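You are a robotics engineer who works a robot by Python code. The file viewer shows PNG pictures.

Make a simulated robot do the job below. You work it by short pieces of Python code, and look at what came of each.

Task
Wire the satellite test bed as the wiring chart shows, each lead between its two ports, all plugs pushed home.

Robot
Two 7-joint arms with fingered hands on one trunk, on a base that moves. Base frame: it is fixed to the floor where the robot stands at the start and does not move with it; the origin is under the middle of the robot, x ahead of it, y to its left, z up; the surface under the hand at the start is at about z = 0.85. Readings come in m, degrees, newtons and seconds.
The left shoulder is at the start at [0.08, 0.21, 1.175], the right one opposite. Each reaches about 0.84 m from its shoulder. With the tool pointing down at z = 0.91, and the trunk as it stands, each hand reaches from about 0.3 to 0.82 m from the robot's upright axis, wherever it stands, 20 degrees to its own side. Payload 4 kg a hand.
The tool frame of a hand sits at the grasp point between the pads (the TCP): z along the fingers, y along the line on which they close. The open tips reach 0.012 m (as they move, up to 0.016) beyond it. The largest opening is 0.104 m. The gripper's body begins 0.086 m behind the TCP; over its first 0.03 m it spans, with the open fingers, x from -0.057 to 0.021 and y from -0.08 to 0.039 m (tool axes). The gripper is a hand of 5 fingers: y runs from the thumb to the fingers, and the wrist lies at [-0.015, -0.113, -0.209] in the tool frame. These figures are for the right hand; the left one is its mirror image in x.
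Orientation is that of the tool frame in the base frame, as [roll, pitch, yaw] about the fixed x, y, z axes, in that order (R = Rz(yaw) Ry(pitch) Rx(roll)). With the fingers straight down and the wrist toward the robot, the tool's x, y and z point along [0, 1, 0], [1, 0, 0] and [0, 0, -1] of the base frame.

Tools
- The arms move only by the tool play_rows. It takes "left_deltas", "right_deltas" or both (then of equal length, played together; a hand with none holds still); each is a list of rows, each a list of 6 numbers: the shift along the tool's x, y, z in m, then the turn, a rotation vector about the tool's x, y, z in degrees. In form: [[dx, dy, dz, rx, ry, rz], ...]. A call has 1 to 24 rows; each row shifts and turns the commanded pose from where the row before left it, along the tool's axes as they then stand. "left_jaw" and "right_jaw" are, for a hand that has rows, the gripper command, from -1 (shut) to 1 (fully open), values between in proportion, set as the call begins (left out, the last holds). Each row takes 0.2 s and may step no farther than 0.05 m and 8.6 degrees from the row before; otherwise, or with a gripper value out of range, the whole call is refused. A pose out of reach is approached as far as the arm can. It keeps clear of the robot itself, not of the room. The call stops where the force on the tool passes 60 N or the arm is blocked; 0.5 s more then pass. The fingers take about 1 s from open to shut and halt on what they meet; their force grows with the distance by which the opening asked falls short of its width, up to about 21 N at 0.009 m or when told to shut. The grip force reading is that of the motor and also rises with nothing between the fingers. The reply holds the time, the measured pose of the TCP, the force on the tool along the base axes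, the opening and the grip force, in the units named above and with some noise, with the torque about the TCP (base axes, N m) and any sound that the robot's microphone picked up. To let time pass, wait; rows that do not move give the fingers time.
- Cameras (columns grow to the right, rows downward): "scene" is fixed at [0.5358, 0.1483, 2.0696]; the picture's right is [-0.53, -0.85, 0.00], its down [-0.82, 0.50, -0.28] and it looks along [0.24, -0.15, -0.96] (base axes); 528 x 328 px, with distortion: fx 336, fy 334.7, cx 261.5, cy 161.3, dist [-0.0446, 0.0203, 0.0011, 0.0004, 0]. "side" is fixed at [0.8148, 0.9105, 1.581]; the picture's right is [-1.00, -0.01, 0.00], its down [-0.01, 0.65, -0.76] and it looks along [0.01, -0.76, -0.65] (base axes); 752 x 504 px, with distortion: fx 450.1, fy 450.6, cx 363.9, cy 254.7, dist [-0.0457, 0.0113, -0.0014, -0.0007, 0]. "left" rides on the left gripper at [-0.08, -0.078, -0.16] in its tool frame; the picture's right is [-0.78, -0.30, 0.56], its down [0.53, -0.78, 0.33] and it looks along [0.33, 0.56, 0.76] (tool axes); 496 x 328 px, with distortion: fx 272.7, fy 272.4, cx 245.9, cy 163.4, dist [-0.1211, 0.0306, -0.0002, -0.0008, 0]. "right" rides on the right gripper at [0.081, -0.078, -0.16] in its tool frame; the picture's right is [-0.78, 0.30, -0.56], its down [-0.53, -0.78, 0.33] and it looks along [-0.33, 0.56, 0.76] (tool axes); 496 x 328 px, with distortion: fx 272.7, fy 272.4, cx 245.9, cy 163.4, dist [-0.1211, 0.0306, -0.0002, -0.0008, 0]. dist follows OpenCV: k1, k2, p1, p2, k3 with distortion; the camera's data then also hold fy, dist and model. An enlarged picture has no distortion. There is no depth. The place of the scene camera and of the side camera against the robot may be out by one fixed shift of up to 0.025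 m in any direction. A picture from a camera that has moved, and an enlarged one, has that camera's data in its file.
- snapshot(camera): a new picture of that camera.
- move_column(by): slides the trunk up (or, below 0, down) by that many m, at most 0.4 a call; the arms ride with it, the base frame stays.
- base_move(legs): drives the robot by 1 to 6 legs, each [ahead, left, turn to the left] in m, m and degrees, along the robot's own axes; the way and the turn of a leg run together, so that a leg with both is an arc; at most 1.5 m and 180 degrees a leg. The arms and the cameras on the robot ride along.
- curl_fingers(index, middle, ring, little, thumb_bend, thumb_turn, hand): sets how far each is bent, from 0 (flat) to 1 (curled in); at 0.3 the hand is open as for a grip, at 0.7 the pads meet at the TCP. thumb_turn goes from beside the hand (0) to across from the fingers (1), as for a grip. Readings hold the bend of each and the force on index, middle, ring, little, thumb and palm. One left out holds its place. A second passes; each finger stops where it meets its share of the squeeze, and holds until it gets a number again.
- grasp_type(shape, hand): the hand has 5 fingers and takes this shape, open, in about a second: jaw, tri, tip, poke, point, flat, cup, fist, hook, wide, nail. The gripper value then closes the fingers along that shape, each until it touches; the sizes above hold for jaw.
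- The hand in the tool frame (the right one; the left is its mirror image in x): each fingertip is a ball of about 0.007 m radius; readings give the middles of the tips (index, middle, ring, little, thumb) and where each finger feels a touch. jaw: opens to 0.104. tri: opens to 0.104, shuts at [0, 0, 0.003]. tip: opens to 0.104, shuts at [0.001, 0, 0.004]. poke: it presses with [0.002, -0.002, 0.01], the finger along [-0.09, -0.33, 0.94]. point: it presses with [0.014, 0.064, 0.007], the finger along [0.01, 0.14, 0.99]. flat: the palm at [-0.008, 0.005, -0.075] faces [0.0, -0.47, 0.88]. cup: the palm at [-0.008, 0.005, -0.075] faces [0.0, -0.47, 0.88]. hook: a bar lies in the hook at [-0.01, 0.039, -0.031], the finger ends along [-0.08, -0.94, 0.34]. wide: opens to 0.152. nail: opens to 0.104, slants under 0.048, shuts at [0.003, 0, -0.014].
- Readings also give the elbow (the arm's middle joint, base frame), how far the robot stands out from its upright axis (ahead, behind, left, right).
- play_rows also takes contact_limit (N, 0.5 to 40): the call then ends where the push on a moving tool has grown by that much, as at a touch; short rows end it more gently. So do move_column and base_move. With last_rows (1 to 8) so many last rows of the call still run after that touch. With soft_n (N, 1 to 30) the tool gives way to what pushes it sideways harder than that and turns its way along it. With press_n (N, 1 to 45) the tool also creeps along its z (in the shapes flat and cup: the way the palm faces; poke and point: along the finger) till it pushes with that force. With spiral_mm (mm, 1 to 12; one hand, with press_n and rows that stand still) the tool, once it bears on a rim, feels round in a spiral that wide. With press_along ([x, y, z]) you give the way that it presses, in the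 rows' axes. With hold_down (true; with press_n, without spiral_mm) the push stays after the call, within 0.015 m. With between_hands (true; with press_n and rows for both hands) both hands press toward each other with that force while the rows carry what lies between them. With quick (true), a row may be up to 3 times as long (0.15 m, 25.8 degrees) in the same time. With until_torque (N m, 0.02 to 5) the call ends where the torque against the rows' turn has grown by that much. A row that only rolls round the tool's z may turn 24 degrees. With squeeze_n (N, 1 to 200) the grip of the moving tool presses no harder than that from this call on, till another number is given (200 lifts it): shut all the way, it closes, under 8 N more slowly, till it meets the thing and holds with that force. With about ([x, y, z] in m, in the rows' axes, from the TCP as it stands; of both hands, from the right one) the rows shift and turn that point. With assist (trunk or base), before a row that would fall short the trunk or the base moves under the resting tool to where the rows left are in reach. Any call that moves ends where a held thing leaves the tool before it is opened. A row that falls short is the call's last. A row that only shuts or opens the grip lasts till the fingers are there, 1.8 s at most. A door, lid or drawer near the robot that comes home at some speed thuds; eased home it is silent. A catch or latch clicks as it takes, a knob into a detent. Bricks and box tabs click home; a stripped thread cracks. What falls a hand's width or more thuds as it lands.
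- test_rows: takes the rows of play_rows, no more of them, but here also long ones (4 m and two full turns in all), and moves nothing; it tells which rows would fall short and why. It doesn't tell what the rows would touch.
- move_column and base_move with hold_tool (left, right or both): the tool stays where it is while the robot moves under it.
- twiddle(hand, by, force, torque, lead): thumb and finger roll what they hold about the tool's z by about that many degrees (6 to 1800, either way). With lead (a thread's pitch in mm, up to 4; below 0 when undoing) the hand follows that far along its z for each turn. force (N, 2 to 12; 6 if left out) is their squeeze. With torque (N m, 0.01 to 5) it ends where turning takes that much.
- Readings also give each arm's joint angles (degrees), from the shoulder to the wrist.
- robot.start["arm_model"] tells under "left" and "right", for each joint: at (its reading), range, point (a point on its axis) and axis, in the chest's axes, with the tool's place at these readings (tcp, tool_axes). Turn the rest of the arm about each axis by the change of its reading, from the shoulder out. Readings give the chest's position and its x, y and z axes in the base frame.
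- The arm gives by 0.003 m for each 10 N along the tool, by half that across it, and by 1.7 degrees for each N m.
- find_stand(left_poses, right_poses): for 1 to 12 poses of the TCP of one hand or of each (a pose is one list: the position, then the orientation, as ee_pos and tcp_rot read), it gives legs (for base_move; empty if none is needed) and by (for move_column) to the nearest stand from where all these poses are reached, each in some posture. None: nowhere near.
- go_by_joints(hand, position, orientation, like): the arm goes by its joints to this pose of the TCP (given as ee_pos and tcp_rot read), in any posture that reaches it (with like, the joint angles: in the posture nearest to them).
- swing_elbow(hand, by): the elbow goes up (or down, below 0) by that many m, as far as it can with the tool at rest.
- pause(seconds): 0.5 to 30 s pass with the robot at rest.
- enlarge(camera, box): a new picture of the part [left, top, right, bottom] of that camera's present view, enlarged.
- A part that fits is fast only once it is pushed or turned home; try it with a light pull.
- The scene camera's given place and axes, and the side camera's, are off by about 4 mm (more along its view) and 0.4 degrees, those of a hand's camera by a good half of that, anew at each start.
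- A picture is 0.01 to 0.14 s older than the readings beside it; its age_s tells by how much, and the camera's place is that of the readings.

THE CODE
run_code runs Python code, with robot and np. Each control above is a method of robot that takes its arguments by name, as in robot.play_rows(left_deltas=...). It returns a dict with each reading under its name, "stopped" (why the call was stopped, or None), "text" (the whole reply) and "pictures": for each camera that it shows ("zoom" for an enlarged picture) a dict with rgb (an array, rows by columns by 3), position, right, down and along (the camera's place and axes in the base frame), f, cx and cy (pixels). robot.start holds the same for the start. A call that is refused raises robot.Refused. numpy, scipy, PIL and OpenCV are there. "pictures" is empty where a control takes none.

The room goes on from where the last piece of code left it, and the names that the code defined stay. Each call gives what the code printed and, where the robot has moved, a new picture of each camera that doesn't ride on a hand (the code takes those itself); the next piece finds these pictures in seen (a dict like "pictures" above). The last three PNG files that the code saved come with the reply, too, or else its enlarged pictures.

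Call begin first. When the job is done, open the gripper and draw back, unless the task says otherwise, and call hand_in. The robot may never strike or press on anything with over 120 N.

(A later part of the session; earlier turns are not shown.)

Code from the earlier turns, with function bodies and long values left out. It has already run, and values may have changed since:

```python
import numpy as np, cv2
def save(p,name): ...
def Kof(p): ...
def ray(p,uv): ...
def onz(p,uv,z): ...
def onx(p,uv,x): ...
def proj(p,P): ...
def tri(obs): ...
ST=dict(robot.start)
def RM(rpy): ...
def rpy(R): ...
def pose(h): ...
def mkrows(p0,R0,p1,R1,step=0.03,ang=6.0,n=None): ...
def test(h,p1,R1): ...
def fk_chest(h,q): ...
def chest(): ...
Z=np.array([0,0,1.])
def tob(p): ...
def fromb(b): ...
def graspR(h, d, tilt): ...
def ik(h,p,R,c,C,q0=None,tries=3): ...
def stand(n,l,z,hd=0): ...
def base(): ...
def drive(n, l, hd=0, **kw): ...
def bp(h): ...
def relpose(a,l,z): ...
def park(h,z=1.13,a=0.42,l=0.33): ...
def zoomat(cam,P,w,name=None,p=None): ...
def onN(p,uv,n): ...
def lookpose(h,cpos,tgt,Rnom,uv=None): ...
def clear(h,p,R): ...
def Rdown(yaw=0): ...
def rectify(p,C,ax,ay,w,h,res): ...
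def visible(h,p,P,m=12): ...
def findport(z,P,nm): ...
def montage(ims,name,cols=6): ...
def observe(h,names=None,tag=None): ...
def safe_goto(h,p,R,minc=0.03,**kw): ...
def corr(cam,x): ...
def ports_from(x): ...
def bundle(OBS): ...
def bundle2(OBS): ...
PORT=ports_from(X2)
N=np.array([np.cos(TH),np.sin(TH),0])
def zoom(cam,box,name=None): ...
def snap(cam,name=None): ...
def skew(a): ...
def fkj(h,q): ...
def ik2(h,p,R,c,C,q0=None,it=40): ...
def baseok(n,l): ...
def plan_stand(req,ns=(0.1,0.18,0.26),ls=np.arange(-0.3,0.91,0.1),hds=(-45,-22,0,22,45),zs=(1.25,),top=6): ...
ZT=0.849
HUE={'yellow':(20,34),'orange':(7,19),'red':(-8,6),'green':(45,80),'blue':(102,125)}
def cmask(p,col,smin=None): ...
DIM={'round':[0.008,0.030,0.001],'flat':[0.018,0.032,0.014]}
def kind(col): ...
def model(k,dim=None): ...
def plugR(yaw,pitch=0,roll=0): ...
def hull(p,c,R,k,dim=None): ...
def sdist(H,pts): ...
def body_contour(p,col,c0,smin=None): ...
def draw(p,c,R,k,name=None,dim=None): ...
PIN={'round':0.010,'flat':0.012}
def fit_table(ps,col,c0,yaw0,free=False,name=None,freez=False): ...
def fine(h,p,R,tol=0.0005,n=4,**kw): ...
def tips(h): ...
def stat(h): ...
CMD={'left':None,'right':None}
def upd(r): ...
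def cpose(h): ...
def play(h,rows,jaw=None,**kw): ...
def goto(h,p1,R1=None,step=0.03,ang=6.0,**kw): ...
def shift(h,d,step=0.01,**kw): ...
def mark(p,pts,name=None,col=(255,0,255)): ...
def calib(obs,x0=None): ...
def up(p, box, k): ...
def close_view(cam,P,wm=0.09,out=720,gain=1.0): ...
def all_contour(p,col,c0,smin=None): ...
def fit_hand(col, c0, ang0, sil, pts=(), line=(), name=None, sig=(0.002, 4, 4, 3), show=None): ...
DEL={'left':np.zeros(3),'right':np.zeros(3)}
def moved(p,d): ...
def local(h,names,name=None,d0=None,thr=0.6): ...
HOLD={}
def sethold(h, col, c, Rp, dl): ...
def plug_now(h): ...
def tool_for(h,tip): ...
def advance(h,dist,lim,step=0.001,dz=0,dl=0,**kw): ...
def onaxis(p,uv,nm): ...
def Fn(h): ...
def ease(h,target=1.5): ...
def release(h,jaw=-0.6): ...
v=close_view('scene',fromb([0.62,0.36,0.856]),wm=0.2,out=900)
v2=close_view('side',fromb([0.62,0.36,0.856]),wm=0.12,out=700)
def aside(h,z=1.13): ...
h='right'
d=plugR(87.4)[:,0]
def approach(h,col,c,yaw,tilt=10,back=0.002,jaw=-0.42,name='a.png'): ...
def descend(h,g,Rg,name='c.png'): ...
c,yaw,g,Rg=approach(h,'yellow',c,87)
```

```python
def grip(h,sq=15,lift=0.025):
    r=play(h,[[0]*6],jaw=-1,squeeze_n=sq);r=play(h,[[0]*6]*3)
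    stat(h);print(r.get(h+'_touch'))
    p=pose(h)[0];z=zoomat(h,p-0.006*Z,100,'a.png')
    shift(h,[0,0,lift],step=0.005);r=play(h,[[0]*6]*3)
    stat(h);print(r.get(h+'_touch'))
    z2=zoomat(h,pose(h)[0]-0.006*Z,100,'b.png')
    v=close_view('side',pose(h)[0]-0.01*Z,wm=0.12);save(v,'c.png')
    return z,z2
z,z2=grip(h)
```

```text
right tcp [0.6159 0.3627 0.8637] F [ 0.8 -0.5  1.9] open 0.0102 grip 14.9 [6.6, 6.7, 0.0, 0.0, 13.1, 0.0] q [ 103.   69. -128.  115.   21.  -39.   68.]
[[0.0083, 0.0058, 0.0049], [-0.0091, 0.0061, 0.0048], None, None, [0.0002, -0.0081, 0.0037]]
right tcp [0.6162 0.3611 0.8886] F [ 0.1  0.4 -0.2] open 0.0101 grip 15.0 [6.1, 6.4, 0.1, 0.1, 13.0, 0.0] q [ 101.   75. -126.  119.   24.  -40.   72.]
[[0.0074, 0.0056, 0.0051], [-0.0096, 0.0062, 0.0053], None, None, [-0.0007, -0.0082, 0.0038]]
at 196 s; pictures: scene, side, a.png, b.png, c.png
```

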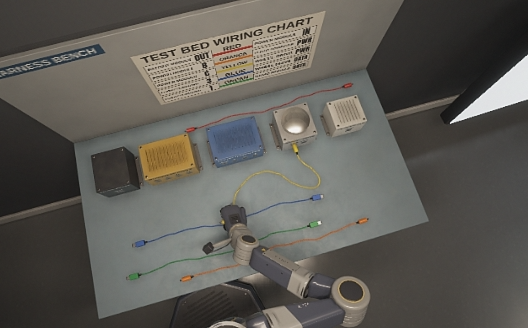

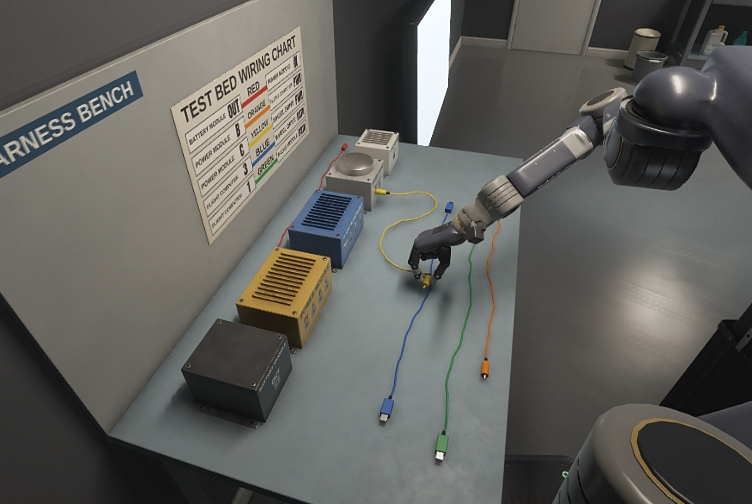

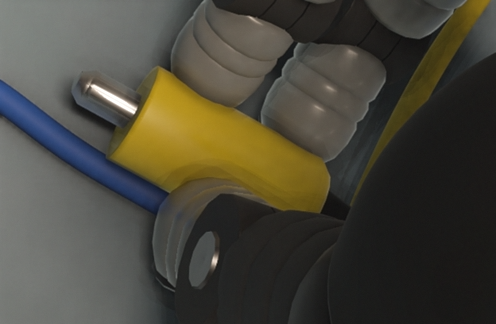

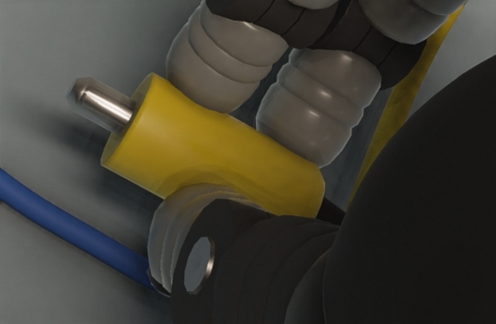

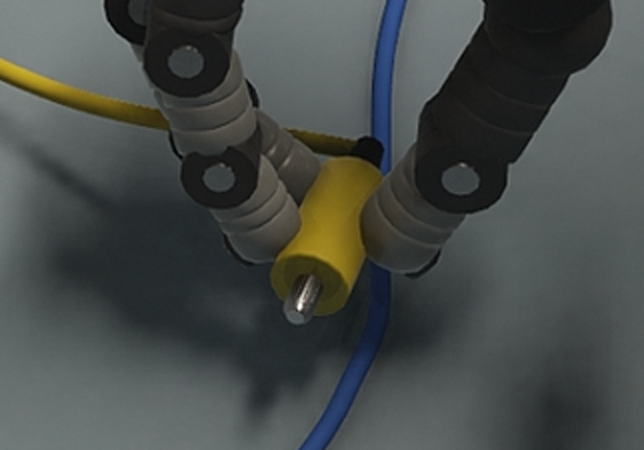

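```python
def stage(h,col,nm,names,tilt=10,dn=0.088,dz=0.03):
    Ri=graspR(h,N,tilt);p1=PORT[nm]-dn*N+dz*Z
    t=test(h,p1,Ri);print(t[:150])
    t2=test(h,PORT[nm]-0.012*N+0.008*Z,Ri);print(t2[:150])
    if not(t.startswith('every') and t2.startswith('every')): return None
    if not safe_goto(h,p1,Ri,minc=0.015,step=0.02,ang=5): return None
    return measure(h,names)
def measure(h,names):
    play(h,[[0]*6]*3);stat(h)
    dl=local(h,names,'c.png',thr=0.55)
    Pt=pose(h)[0]+0.006*N-0.006*Z
    vo=zoomat(h,Pt,83,'b.png')
    vs=close_view('side',Pt+(dl if dl is not None else 0),gain=1.4);save(vs,'a.png')
    return dl,vo,vs
shift(h,[0,0,0.03])
out=stage(h,'yellow','C',['C','B'])
```

```text
every row is in reach
right fingertips at the last pose, as now bent (base frame): [[0.83, 0.219, 0.916], [0.814, 0.223, 0.914], [0.792, 0.246, 0.98],
every row is in reach
right fingertips at the last pose, as now bent (base frame): [[0.903, 0.198, 0.894], [0.887, 0.203, 0.891], [0.865, 0.225, 0.957
right tcp [0.7287 0.4502 0.9177] F [-0.9 -0.2  0.5] open 0.0096 grip 14.9 [5.8, 6.1, 0.0, 0.0, 12.6, 0.0] q [  34.   63.  -88.   80.   36. -116.  149.]
right offset [-2.5  0.6 -0.2] ['C', 'B'] [ 0.   0.1  0.  -0. ]
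at 202 s; pictures: scene, side, c.png, b.png, a.png
```

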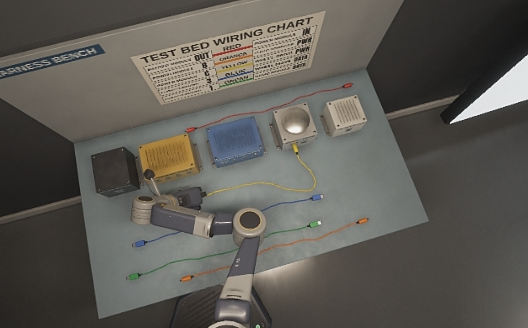

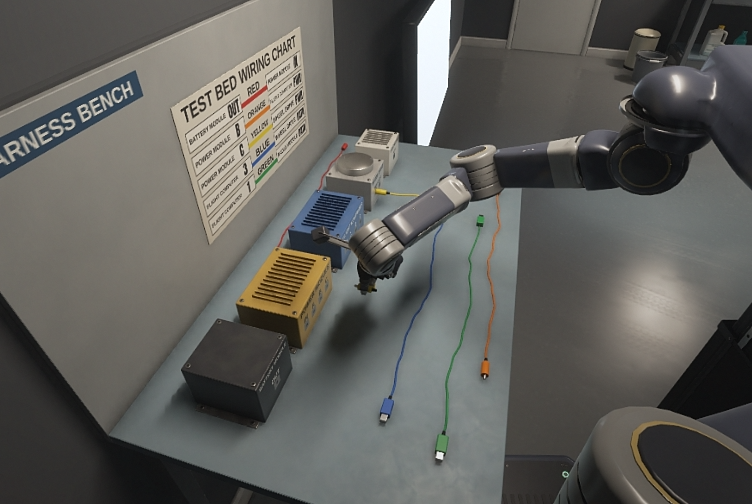

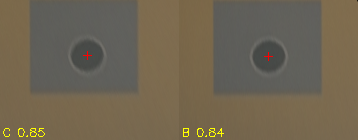

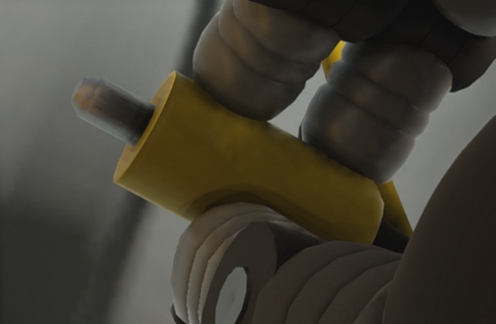

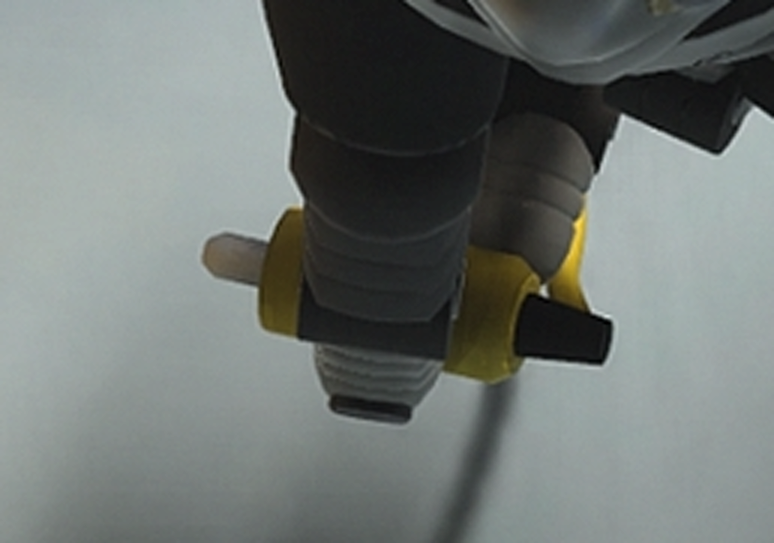

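```python
dl,vo,vs=out
p,R=pose(h);c0=p+0.002*N-0.0072*Z+dl
c,Rp=fit_hand('yellow',c0,(0,0,0),[moved(vo,dl),vs],pts=[(vs,(0.0222,0,0),(225,257))],line=[(vs,(607,341))],name='a.png',sig=(0.0015,4,4,3))
def lineup(h,nm,gap=0.006):
    p1,R1=tool_for(h,PORT[nm]-0.025*N);goto(h,p1,R1,step=0.01,ang=2)
    p1,R1=tool_for(h,PORT[nm]-gap*N);goto(h,p1,R1,step=0.005,contact_limit=3)
    play(h,[[0]*6]*2);stat(h)
    return check(h,nm)
def check(h,nm):
    tip,Rp,c=plug_now(h);print('tip',tob(tip),'port',tob(PORT[nm]));k=HOLD[h]['k']
    vs=close_view('side',PORT[nm]-0.018*N,wm=0.075,gain=1.4);v=dict(vs);v['rgb']=draw(vs,c,Rp,k);mark(v,PORT[nm],'b.png')
    vo=moved(zoomat(h,c+0.008*N-DEL[h],100),DEL[h]);v=dict(vo);v['rgb']=draw(vo,c,Rp,k);mark(v,PORT[nm],'c.png')
    return vs,vo
sethold(h,'yellow',c,Rp,dl);CMD[h]=pose(h)
vs,vo=lineup(h,'C')
```

```text
dx [ 1.9  1.5 -0.5 -3.8 -3.5  1.5] ypr [-3.8 -3.5  1.5] tip [0.7548 0.4507 0.9084]
right tcp [0.7849 0.448  0.8972] F [ 0.6 -0.2 -0.6] open 0.0096 grip 14.9 [5.5, 6.2, 0.1, 0.0, 12.4, 0.0] q [  32.   64.  -89.   70.   33. -104.  144.]
tip [0.8112 0.4503 0.8893] port [0.817  0.4502 0.8891]
at 206 s; pictures: scene, side, a.png, b.png, c.png
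```

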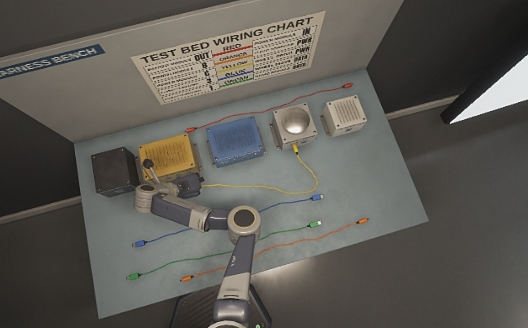

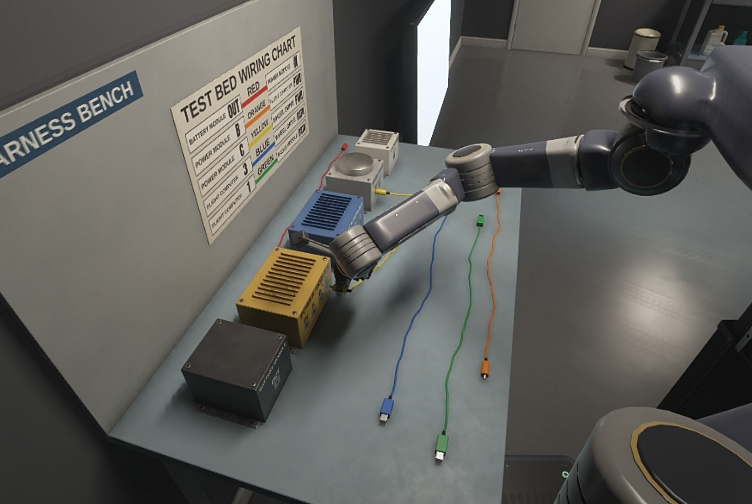

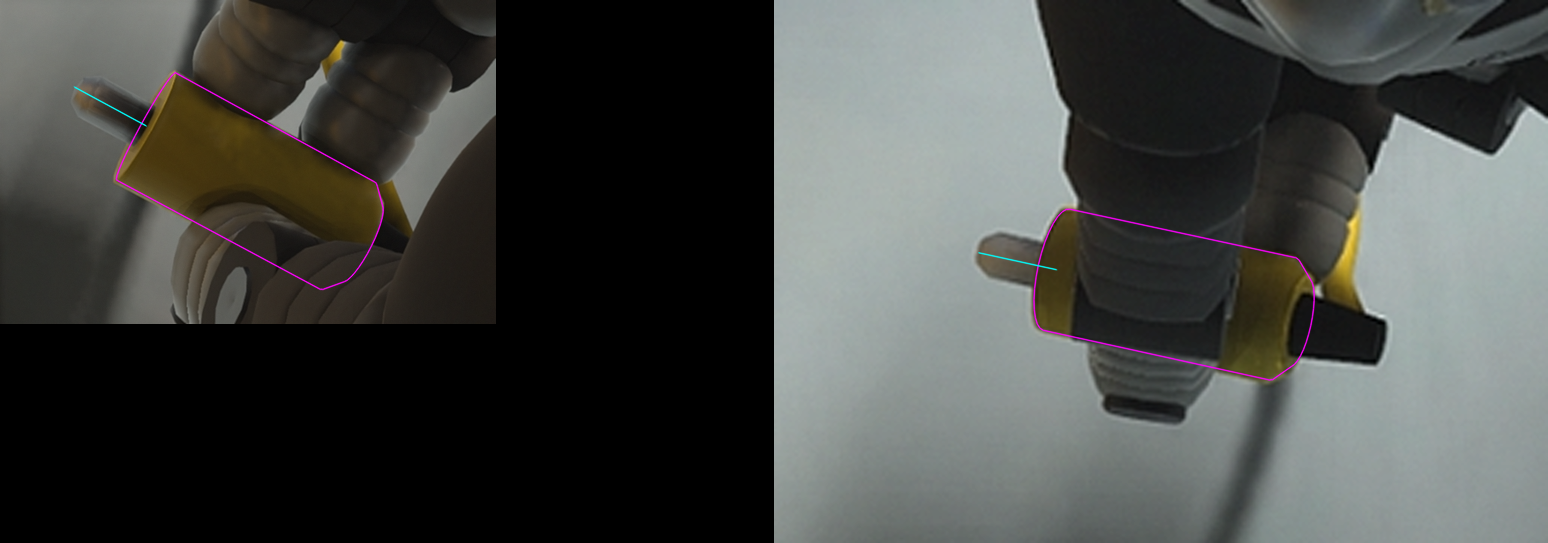

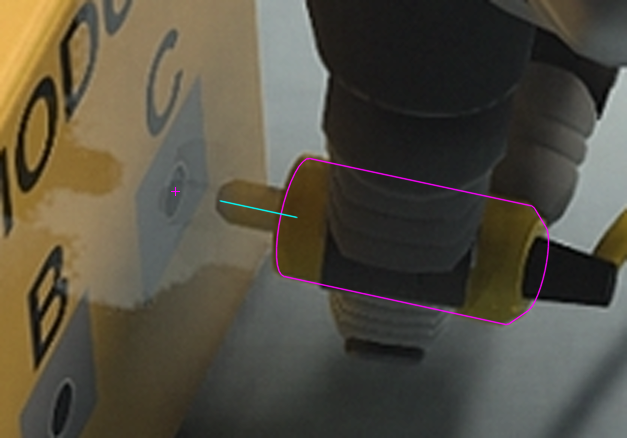

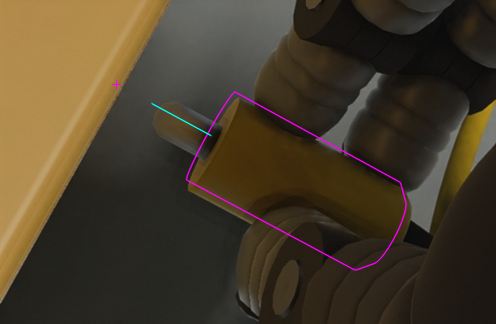

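```python
play(h,[[0]*6]*2,jaw=-1,squeeze_n=20)
r=advance(h,0.011,4)
vs,vo=check(h,'C')
```

```text
tip [821.8 450.4 889.7] F [-3.3 -0.6  0.7] fing [8.5, 9.1, 0.1, 0.1, 16.2, 0.1]
tip [0.8218 0.4504 0.8897] port [0.817  0.4502 0.8891]
at 209 s; pictures: scene, side, b.png, c.png
```

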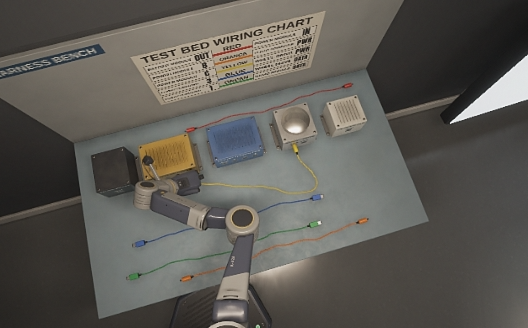

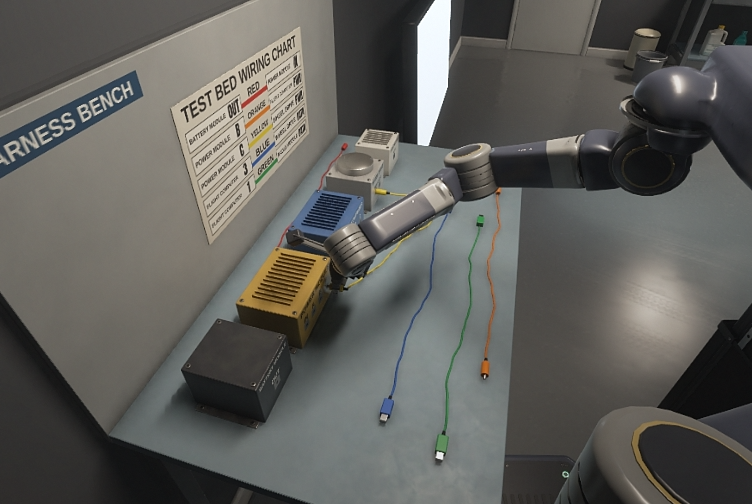

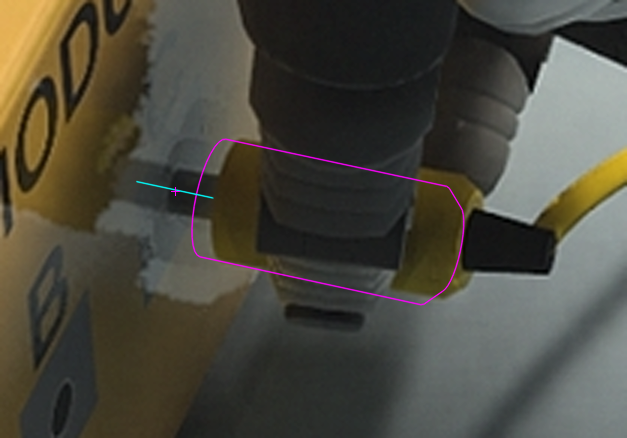

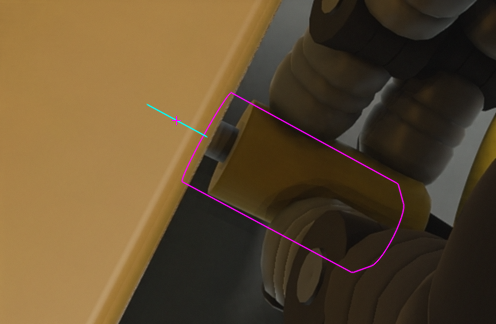

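```python
HEARD=[]
_play=play
def play(h,rows,jaw=None,**kw):
    r=_play(h,rows,jaw,**kw)
    HEARD.extend(ln for ln in r['text'].split('\n') if 'heard' in ln)
    return r
def push_home(h,nmax=10,fmax=20,step=0.002):
    HEARD.clear()
    for i in range(nmax):
        r=advance(h,step,8);F=tob(r[h+'_mean force'])
        if HEARD or -F[0]>fmax or np.hypot(F[1],F[2])>7: break
    if HEARD:
        for i in range(3):
            if -F[0]>13: break
            r=advance(h,0.0015,8);F=tob(r[h+'_mean force'])
    return bool(HEARD)
print(push_home(h,nmax=7))
vs,vo=check(h,'C')
```

```text
tip [823.5 450.2 889.8] F [-5.3 -0.6  2. ] fing [9.1, 8.6, 0.1, 0.1, 16.6, 0.1]
tip [825.  450.  889.9] F [-7.4 -1.   1.9] fing [9.4, 8.6, 0.0, 0.0, 16.6, 0.0]
tip [825.9 450.1 889.9] F [-8.2 -1.4  2.4] fing [9.7, 8.3, 0.1, 0.0, 17.1, 0.0]
tip [827.1 450.3 889.7] F [-10.5  -1.4   2.9] fing [9.7, 8.6, 0.0, 0.0, 16.6, 0.0]
  >> heard: snap
tip [828.8 450.1 889.8] F [-8.9 -1.8  3.1] fing [9.9, 8.3, 0.0, 0.0, 16.3, 0.0]
tip [829.7 449.9 889.9] F [-8.5 -1.9  2.5] fing [5.9, 6.3, 0.0, 0.0, 8.4, 0.0]
tip [830.5 450.2 889.7] F [-10.4  -2.1   2.2] fing [6.3, 6.7, 0.1, 0.1, 8.5, 0.0]
tip [831.3 450.1 889.7] F [-14.1  -1.8   3.1] fing [9.0, 6.4, 0.0, 0.0, 8.9, 0.0]
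True
tip [0.8313 0.4501 0.8897] port [0.817  0.4502 0.8891]
at 222 s; pictures: scene, side, b.png, c.png
```

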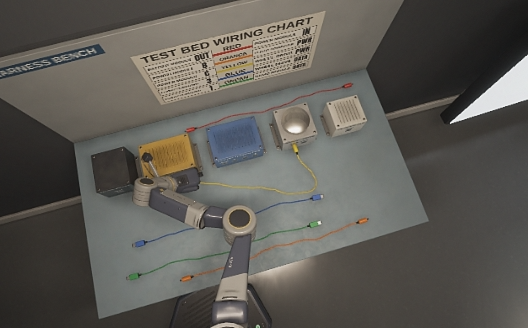

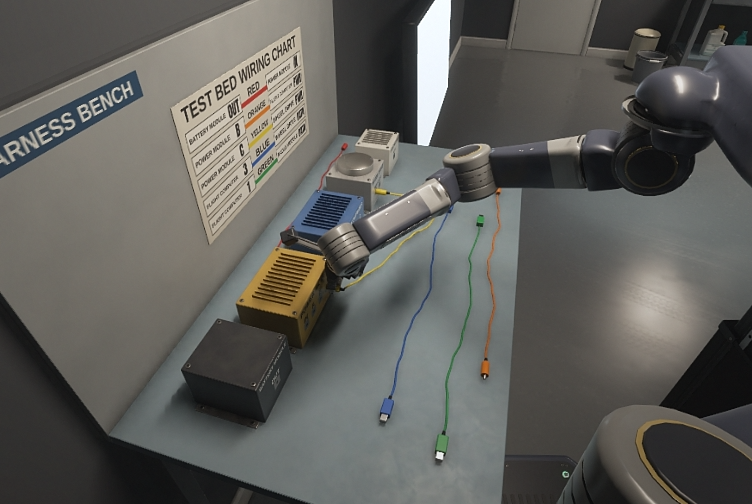

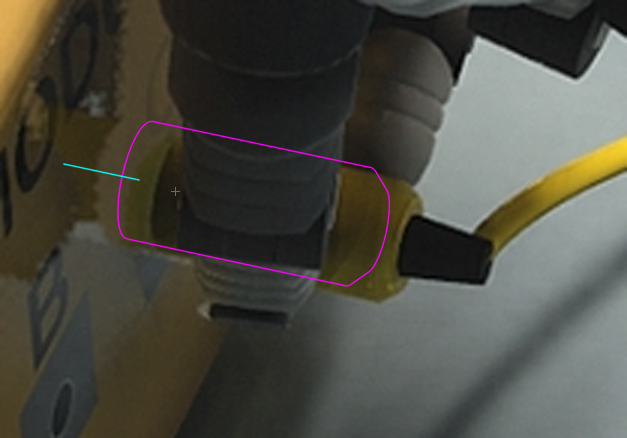

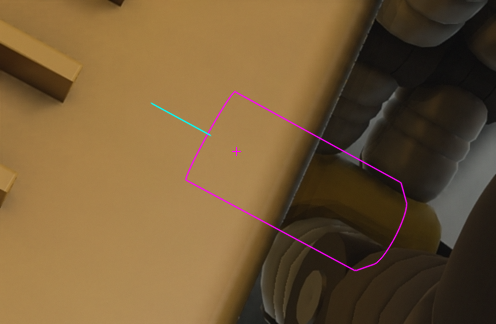

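```python
ease(h);release(h)
def inspect(h,nm):
    vs=close_view('side',PORT[nm]-0.012*N,wm=0.09,gain=1.3);save(vs,'a.png')
    zoomat(h,PORT[nm]-0.01*N-DEL[h],100,'b.png')
inspect(h,'C')
```

```text
F [-14.3  -1.8   3.2] [803.3 447.6 897.8]
  F [-12.5  -3.6   2.8] [803.  448.1 898.1]
  F [-8.3 -2.2  4.3] [802.8 447.7 898.7]
  F [-5.9 -1.9  4. ] [802.6 448.  898.9]
  F [-1.4 -1.   3. ] [802.4 449.8 897. ]
  F [ 0.3 -0.2  1.6] [802.2 449.7 897. ]
  F [ 2.5 -0.6  2.9] [801.9 449.7 896.7]
open 0.0189 [0.3, 0.1, 0.0, 0.1, 0.0, 0.0] [-0.2  0.2 -0.4]
at 235 s; pictures: scene, side, a.png, b.png
```

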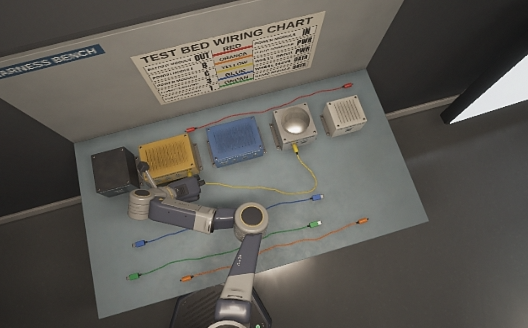

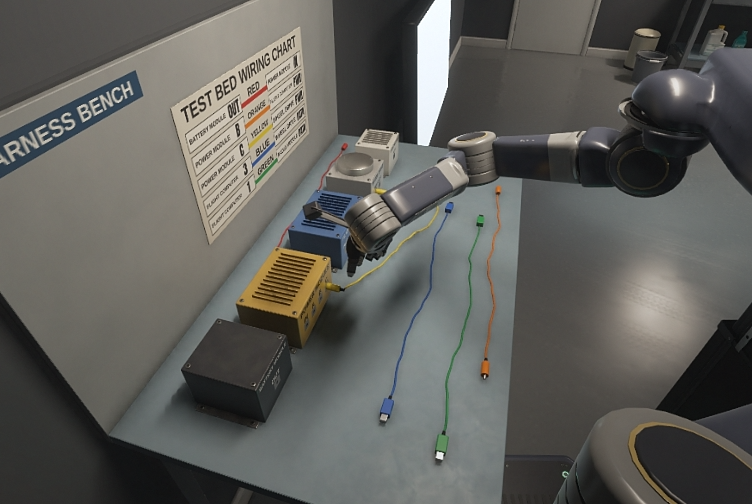

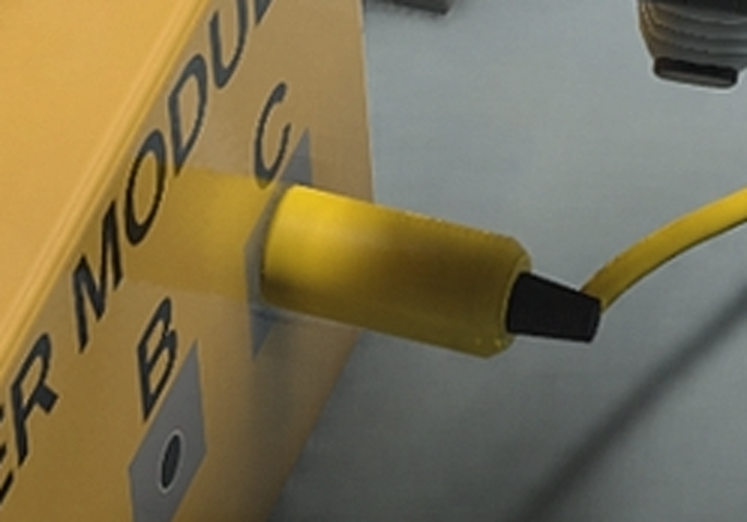

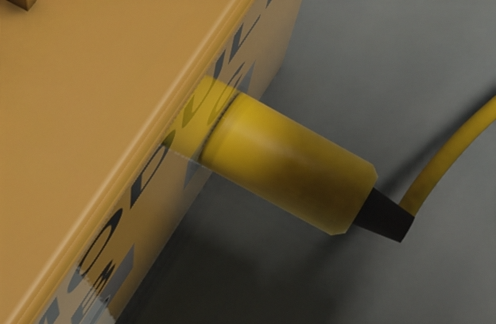

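```python
shift(h,[-0.04,0,0.04],step=0.02)
v=close_view('side',fromb([0.63,0.69,0.856]),wm=0.08)
c,yaw=fit_table([v],'blue',fromb([0.63,0.69,0.856]),90)
d=plugR(yaw)[:,0];Rg=graspR(h,d,10)
play(h,[[0]*6],jaw=-0.36)
safe_goto(h,c+0.08*Z-0.04*d,Rg);play(h,[[0]*6]*2);stat(h)
z1=zoomat(h,c,110,'b.png')
c,yaw=fit_table([z1],'blue',c,yaw,free=True,name='a.png')
```

```text
blue fit [624.2 668.8  91.3] rms 2.48
right tcp [0.6213 0.6299 0.9372] F [-0.1 -0.2  0.1] open 0.0336 grip 0.1 [0.0, 0.0, 0.0, 0.0, 0.1, 0.0] q [  29.   88. -116.  113.   36.  -71.  120.]
blue fit [622.5 676.   88.3  14.7  29.   20.6] rms 1.23
at 241 s; pictures: scene, side, b.png, a.png
```

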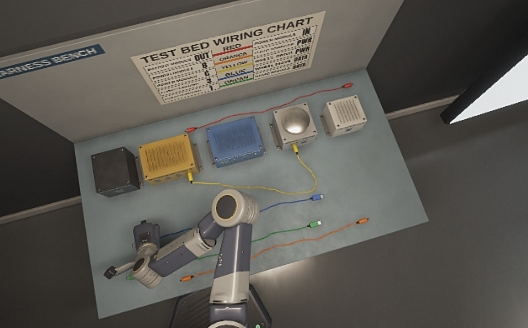

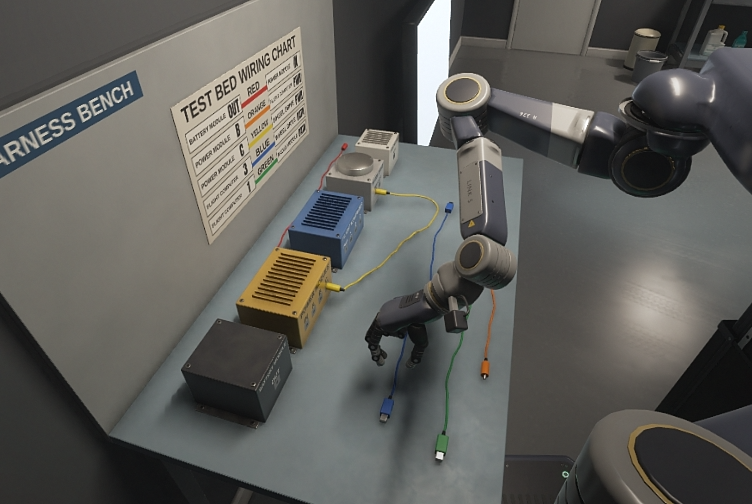

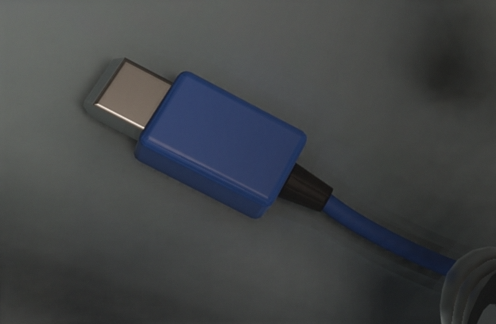

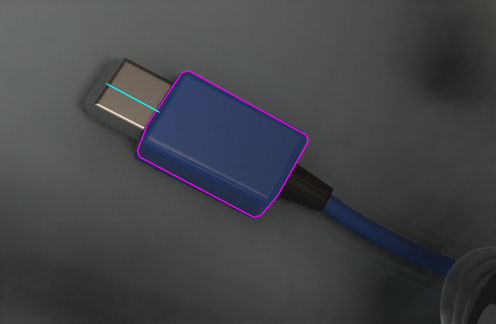

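```python
def cmask(p,col,smin=None):
    hsv=cv2.cvtColor(cv2.GaussianBlur(p['rgb'],(0,0),0.7),cv2.COLOR_RGB2HSV).astype(int)
    a,b=HUE[col];hh=(hsv[...,0]-a)%180
    if smin is None: smin={'green':75,'blue':85}.get(col,120)
    return ((hh<=b-a)&(hsv[...,1]>smin)&(hsv[...,2]>22)).astype(np.uint8)
Rg=graspR(h,plugR(88.3)[:,0],10)
goto(h,fromb([0.69,0.62,0.925]),Rg);play(h,[[0]*6]*2)
z2=zoomat(h,c,110,'b.png')
DIM['flat']=[0.018,0.030,0.014]
c,yaw=fit_table([z1,z2],'blue',c,yaw,free=True,name='a.png',freez=True)
montage([np.dstack([cmask(p,'blue')*255]*3) for p in (z1,z2,v)],'c.png',3)
b=onz(z1,(258,218),ZT);
for t in(0.010,0.012,0.014,0.016):
    q=[tob(onz(z1,uv,ZT+t)) for uv in[(183,71),(308,134),(270,206),(140,140)]]
    print(t,np.round(np.array(q)[:,:2]*1000,1).tolist(),tob(b))
```

```text
blue fit [616.4 663.8  89.6  15.   51.8  15.5  21.6] rms 2.87
0.01 [[633.0, 690.6], [633.2, 661.2], [615.8, 661.3], [616.2, 690.7]] [0.6152 0.6617 0.849 ]
0.012 [[632.3, 690.5], [632.5, 661.4], [615.3, 661.4], [615.6, 690.6]] [0.6152 0.6617 0.849 ]
0.014 [[631.6, 690.4], [631.8, 661.5], [614.7, 661.5], [615.0, 690.5]] [0.6152 0.6617 0.849 ]
0.016 [[630.9, 690.3], [631.1, 661.6], [614.1, 661.7], [614.5, 690.4]] [0.6152 0.6617 0.849 ]
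at 243 s; pictures: scene, side, b.png, a.png
```

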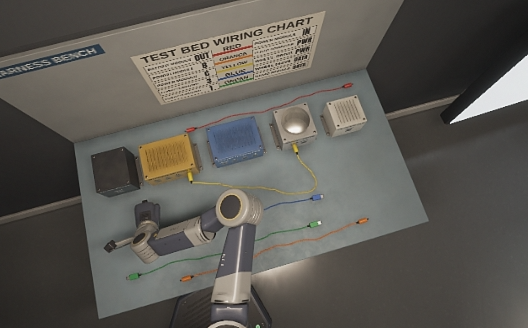

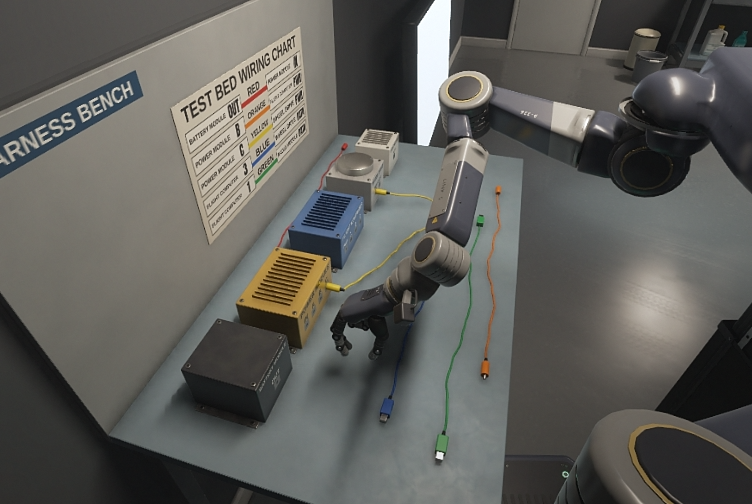

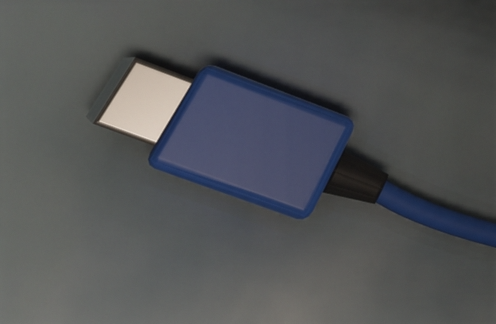

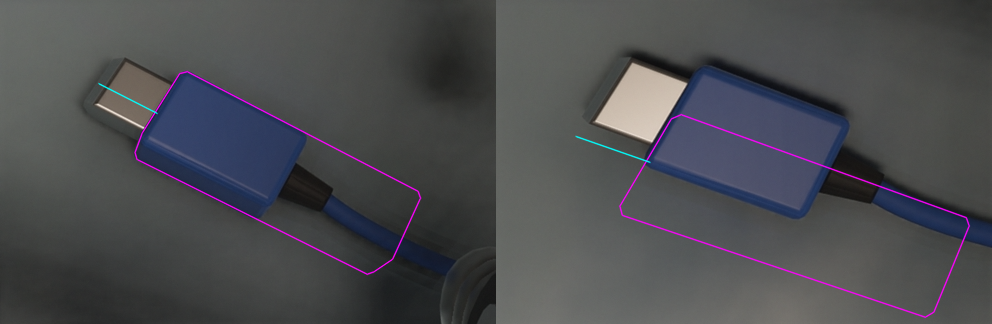

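```python
_cm=cmask
def cmask(p,col,smin=None):
    if col not in('blue','green'): return _cm(p,col,smin)
    im=cv2.GaussianBlur(p['rgb'],(0,0),0.7).astype(float)+1
    i,j,k=(2,0,1) if col=='blue' else (1,0,2)
    q=(im[...,i]-np.maximum(im[...,j],im[...,k]))/im[...,i]
    return ((q>(smin or (0.24 if col=='blue' else 0.17)))&(im[...,i]>25)).astype(np.uint8)
c=fromb([0.6238,0.676,0.856])
c,yaw=fit_table([z1,z2],'blue',c,89,free=True,name='a.png')
montage([(p['rgb']*(0.4+0.9*cmask(p,'blue')[...,None])).clip(0,255).astype(np.uint8) for p in (z1,z2,v)],'c.png',3)
Rp=plugR(yaw)
for p,uvs in[(z1,[(125,58),(95,103)]),(z2,[(134,57),(93,122)])]:
    print([((onz(p,uv,c[2]+0.004)-c)@Rp*1000).round(1) for uv in uvs])
```

```text
blue fit [628.6 676.7  90.5  12.3  32.6 -27.1] rms 1.64
[array([27.3, -8.2,  4. ]), array([27.5,  3.8,  4. ])]
[array([29.6, -3.4,  4. ]), array([29.8,  9.1,  4. ])]
at 243 s; pictures: a.png
```

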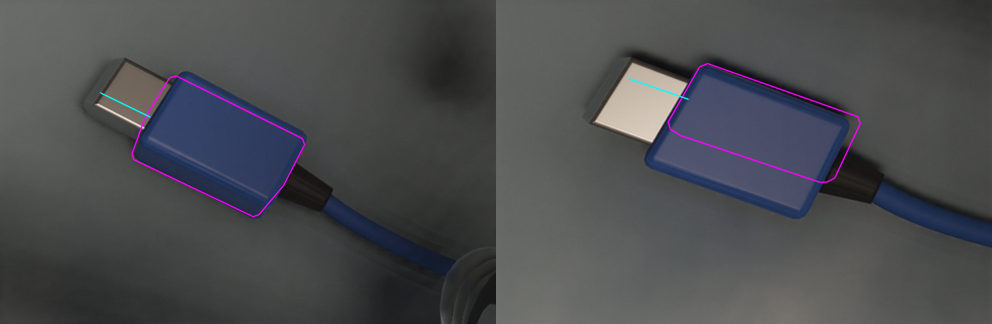

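```python
ims=[]
for p in (z1,z2,v):
    im=(p['rgb']*(0.5+1.0*cmask(p,'blue')[...,None])).clip(0,255).astype(np.uint8)
    cs=body_contour(p,'blue',fromb([0.6238,0.676,0.856]))[0].astype(int);im[cs[:,1],cs[:,0]]=(255,255,0);ims.append(im)
montage(ims,'c.png',2)
print(z2['rgb'][140,250],z2['rgb'][190,290],z2['rgb'][250,250],z1['rgb'][140,220],z1['rgb'][180,190],z1['rgb'][200,170])
```

```text
[ 77  80 106] [ 75  79 103] [83 86 86] [ 51  64 100] [36 47 72] [74 76 76]
at 243 s; pictures: c.png
```

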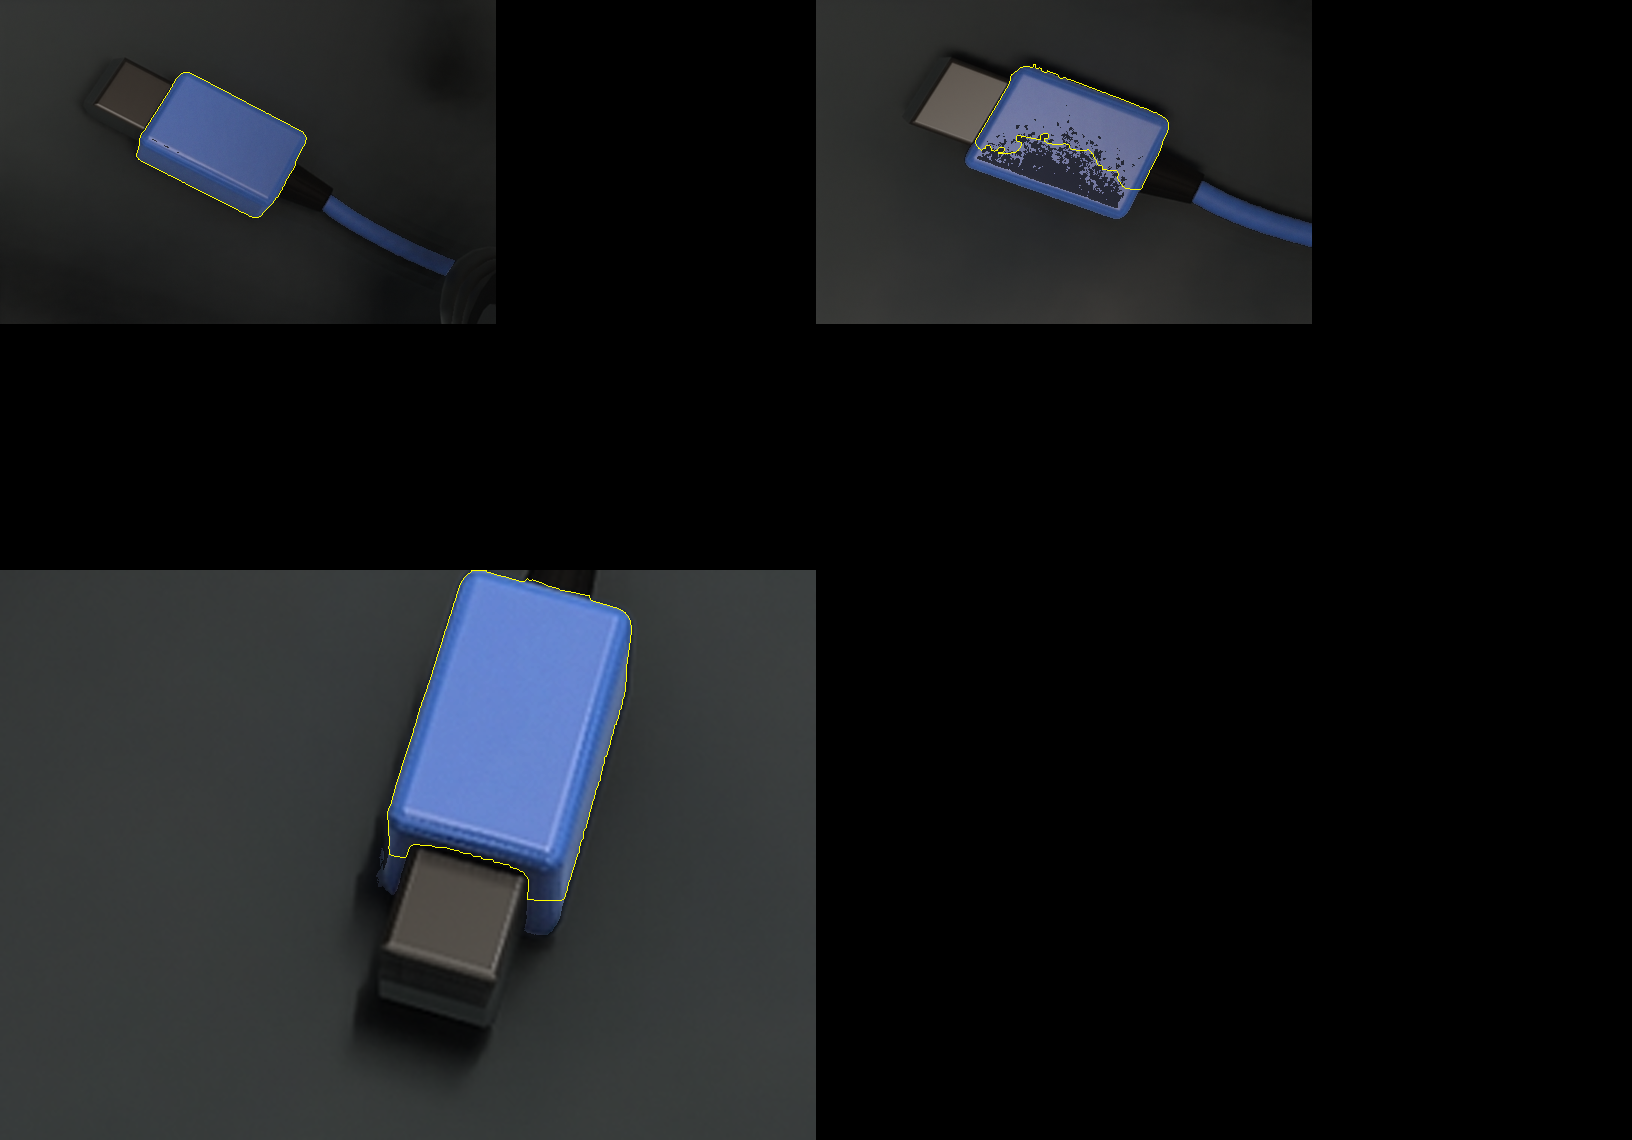

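```python
from scipy import ndimage as ndi
_cm2=cmask
def cmask(p,col,smin=None):
    m=cv2.morphologyEx(_cm2(p,col,smin),cv2.MORPH_CLOSE,np.ones((3,3),np.uint8))
    return ndi.binary_fill_holes(m).astype(np.uint8)
c=fromb([0.6238,0.676,0.856])
c,yaw=fit_table([z1,z2],'blue',c,89,free=True,name='a.png')
Rp=plugR(yaw)
for p,uvs in[(z1,[(125,58),(95,103)]),(z2,[(134,57),(93,122),(88,118)])]:
    print([((onz(p,uv,c[2]+0.004)-c)@Rp*1000).round(1) for uv in uvs])
vv=close_view('side',fromb([0.52,0.745,0.856]),wm=0.04,gain=1.6);save(vv,'b.png')
```

```text
blue fit [624.7 677.1  89.3  18.6  30.6   9.4] rms 0.6
[array([25.2, -5.4,  4. ]), array([25.1,  5.8,  4. ])]
[array([26.8, -5.8,  4. ]), array([26.7,  5.8,  4. ]), array([27.8,  5.5,  4. ])]
at 243 s; pictures: a.png, b.png
```

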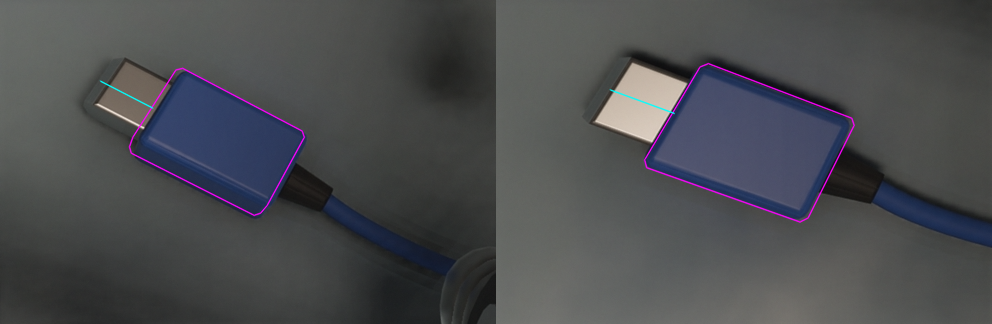

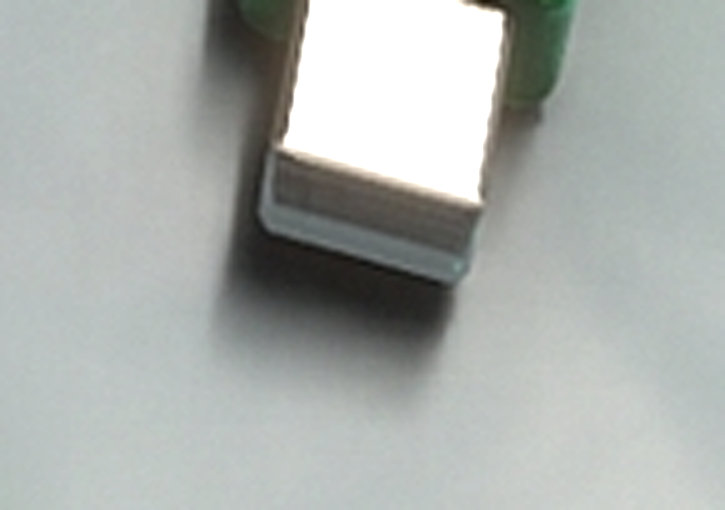

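```python
for t in(0.011,0.012,0.013,0.014,0.015):
    DIM['flat']=[0.018,0.030,t];print(t,end=' ');fit_table([z1],'blue',c,89)
DIM['flat']=[0.018,0.030,0.013];PIN['flat']=0.012
goto(h,c+0.07*Z-0.03*plugR(yaw)[:,0],Rg);play(h,[[0]*6]*2)
c,yaw,g,Rg=approach(h,'blue',c,yaw,jaw=-0.36)
z=descend(h,g,Rg)
```

```text
0.011 blue fit [624.  676.   89.3] rms 0.32
0.012 blue fit [623.9 676.   89.3] rms 0.21
0.013 blue fit [623.7 676.   89.3] rms 0.16
0.014 blue fit [623.5 676.   89.4] rms 0.24
0.015 blue fit [623.4 676.   89.6] rms 0.37
blue fit [624.2 676.6  89.2] rms 0.14
blue fit [624.4 676.   89.9] rms 0.76
STOPPED: stopped in row 10 (right hand): the force on the tool changed by as much as was asked; the commanded pose now lies on the row's line, as far along as the tool got
right tcp [0.6238 0.6733 0.8644] F [-0.4 -0.   0. ] open 0.0337 grip 0.1 [0.1, 0.6, 0.0, 0.0, 0.0, 0.0] q [  18.   78. -120.  100.   30.  -70.  125.]
[[0.6482 0.6818 0.8617]
 [0.6476 0.6651 0.8589]
 [0.5989 0.6743 0.8612]] [None, [-0.0122, 0.0215, 0.0117], None, None, None]
at 251 s; pictures: scene, side, a.png, b.png, c.png
```

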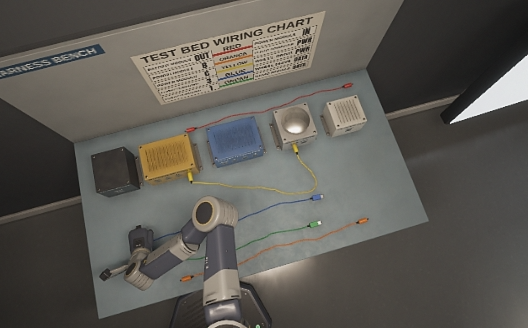

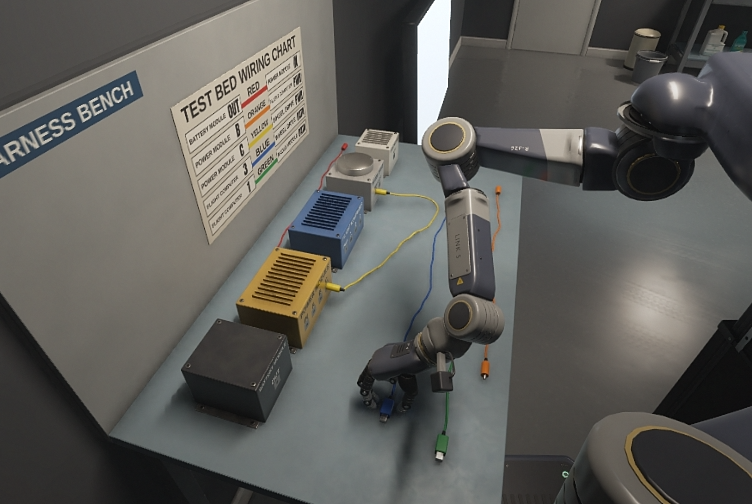

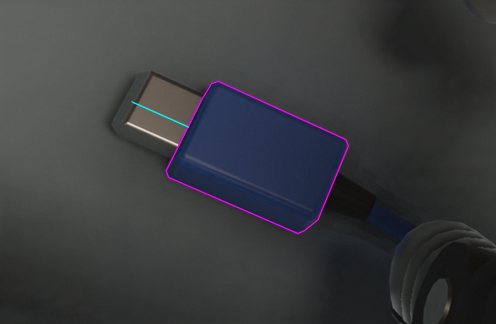

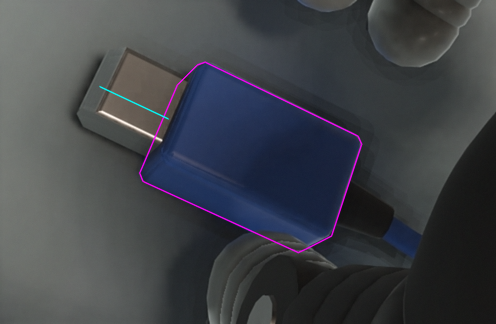

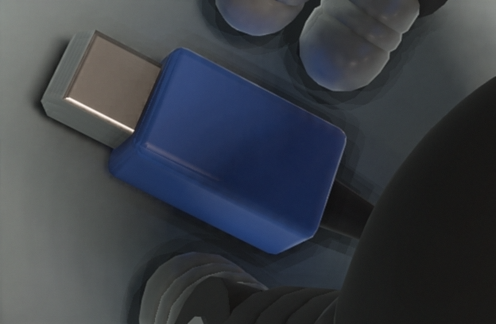

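```python
shift(h,[0,0,-0.0015]);print(Fn(h),ST['right_finger forces'])
z,z2=grip(h)
```

```text
[0.3106 0.7656 4.11  ] [0.0, 3.8, 0.1, 0.0, 0.0, 0.0]
right tcp [0.6238 0.6719 0.8631] F [ 0.9 -0.2  3.2] open 0.014 grip 15.1 [6.3, 10.1, 0.0, 0.0, 13.4, 0.1] q [  18.   78. -121.  100.   30.  -70.  125.]
[[0.0085, 0.0093, 0.0039], [-0.0093, 0.009, 0.0048], None, None, [0.0001, -0.0087, 0.0026]]
right tcp [0.6249 0.6739 0.8853] F [ 0.3 -0.4  0.1] open 0.0141 grip 15.1 [6.7, 6.8, 0.1, 0.0, 13.4, 0.0] q [  19.   80. -118.  102.   33.  -72.  123.]
[[0.0091, 0.0092, 0.0037], [-0.0087, 0.0087, 0.0027], None, None, [-0.0009, -0.0093, 0.0033]]
at 257 s; pictures: scene, side, a.png, b.png, c.png
```

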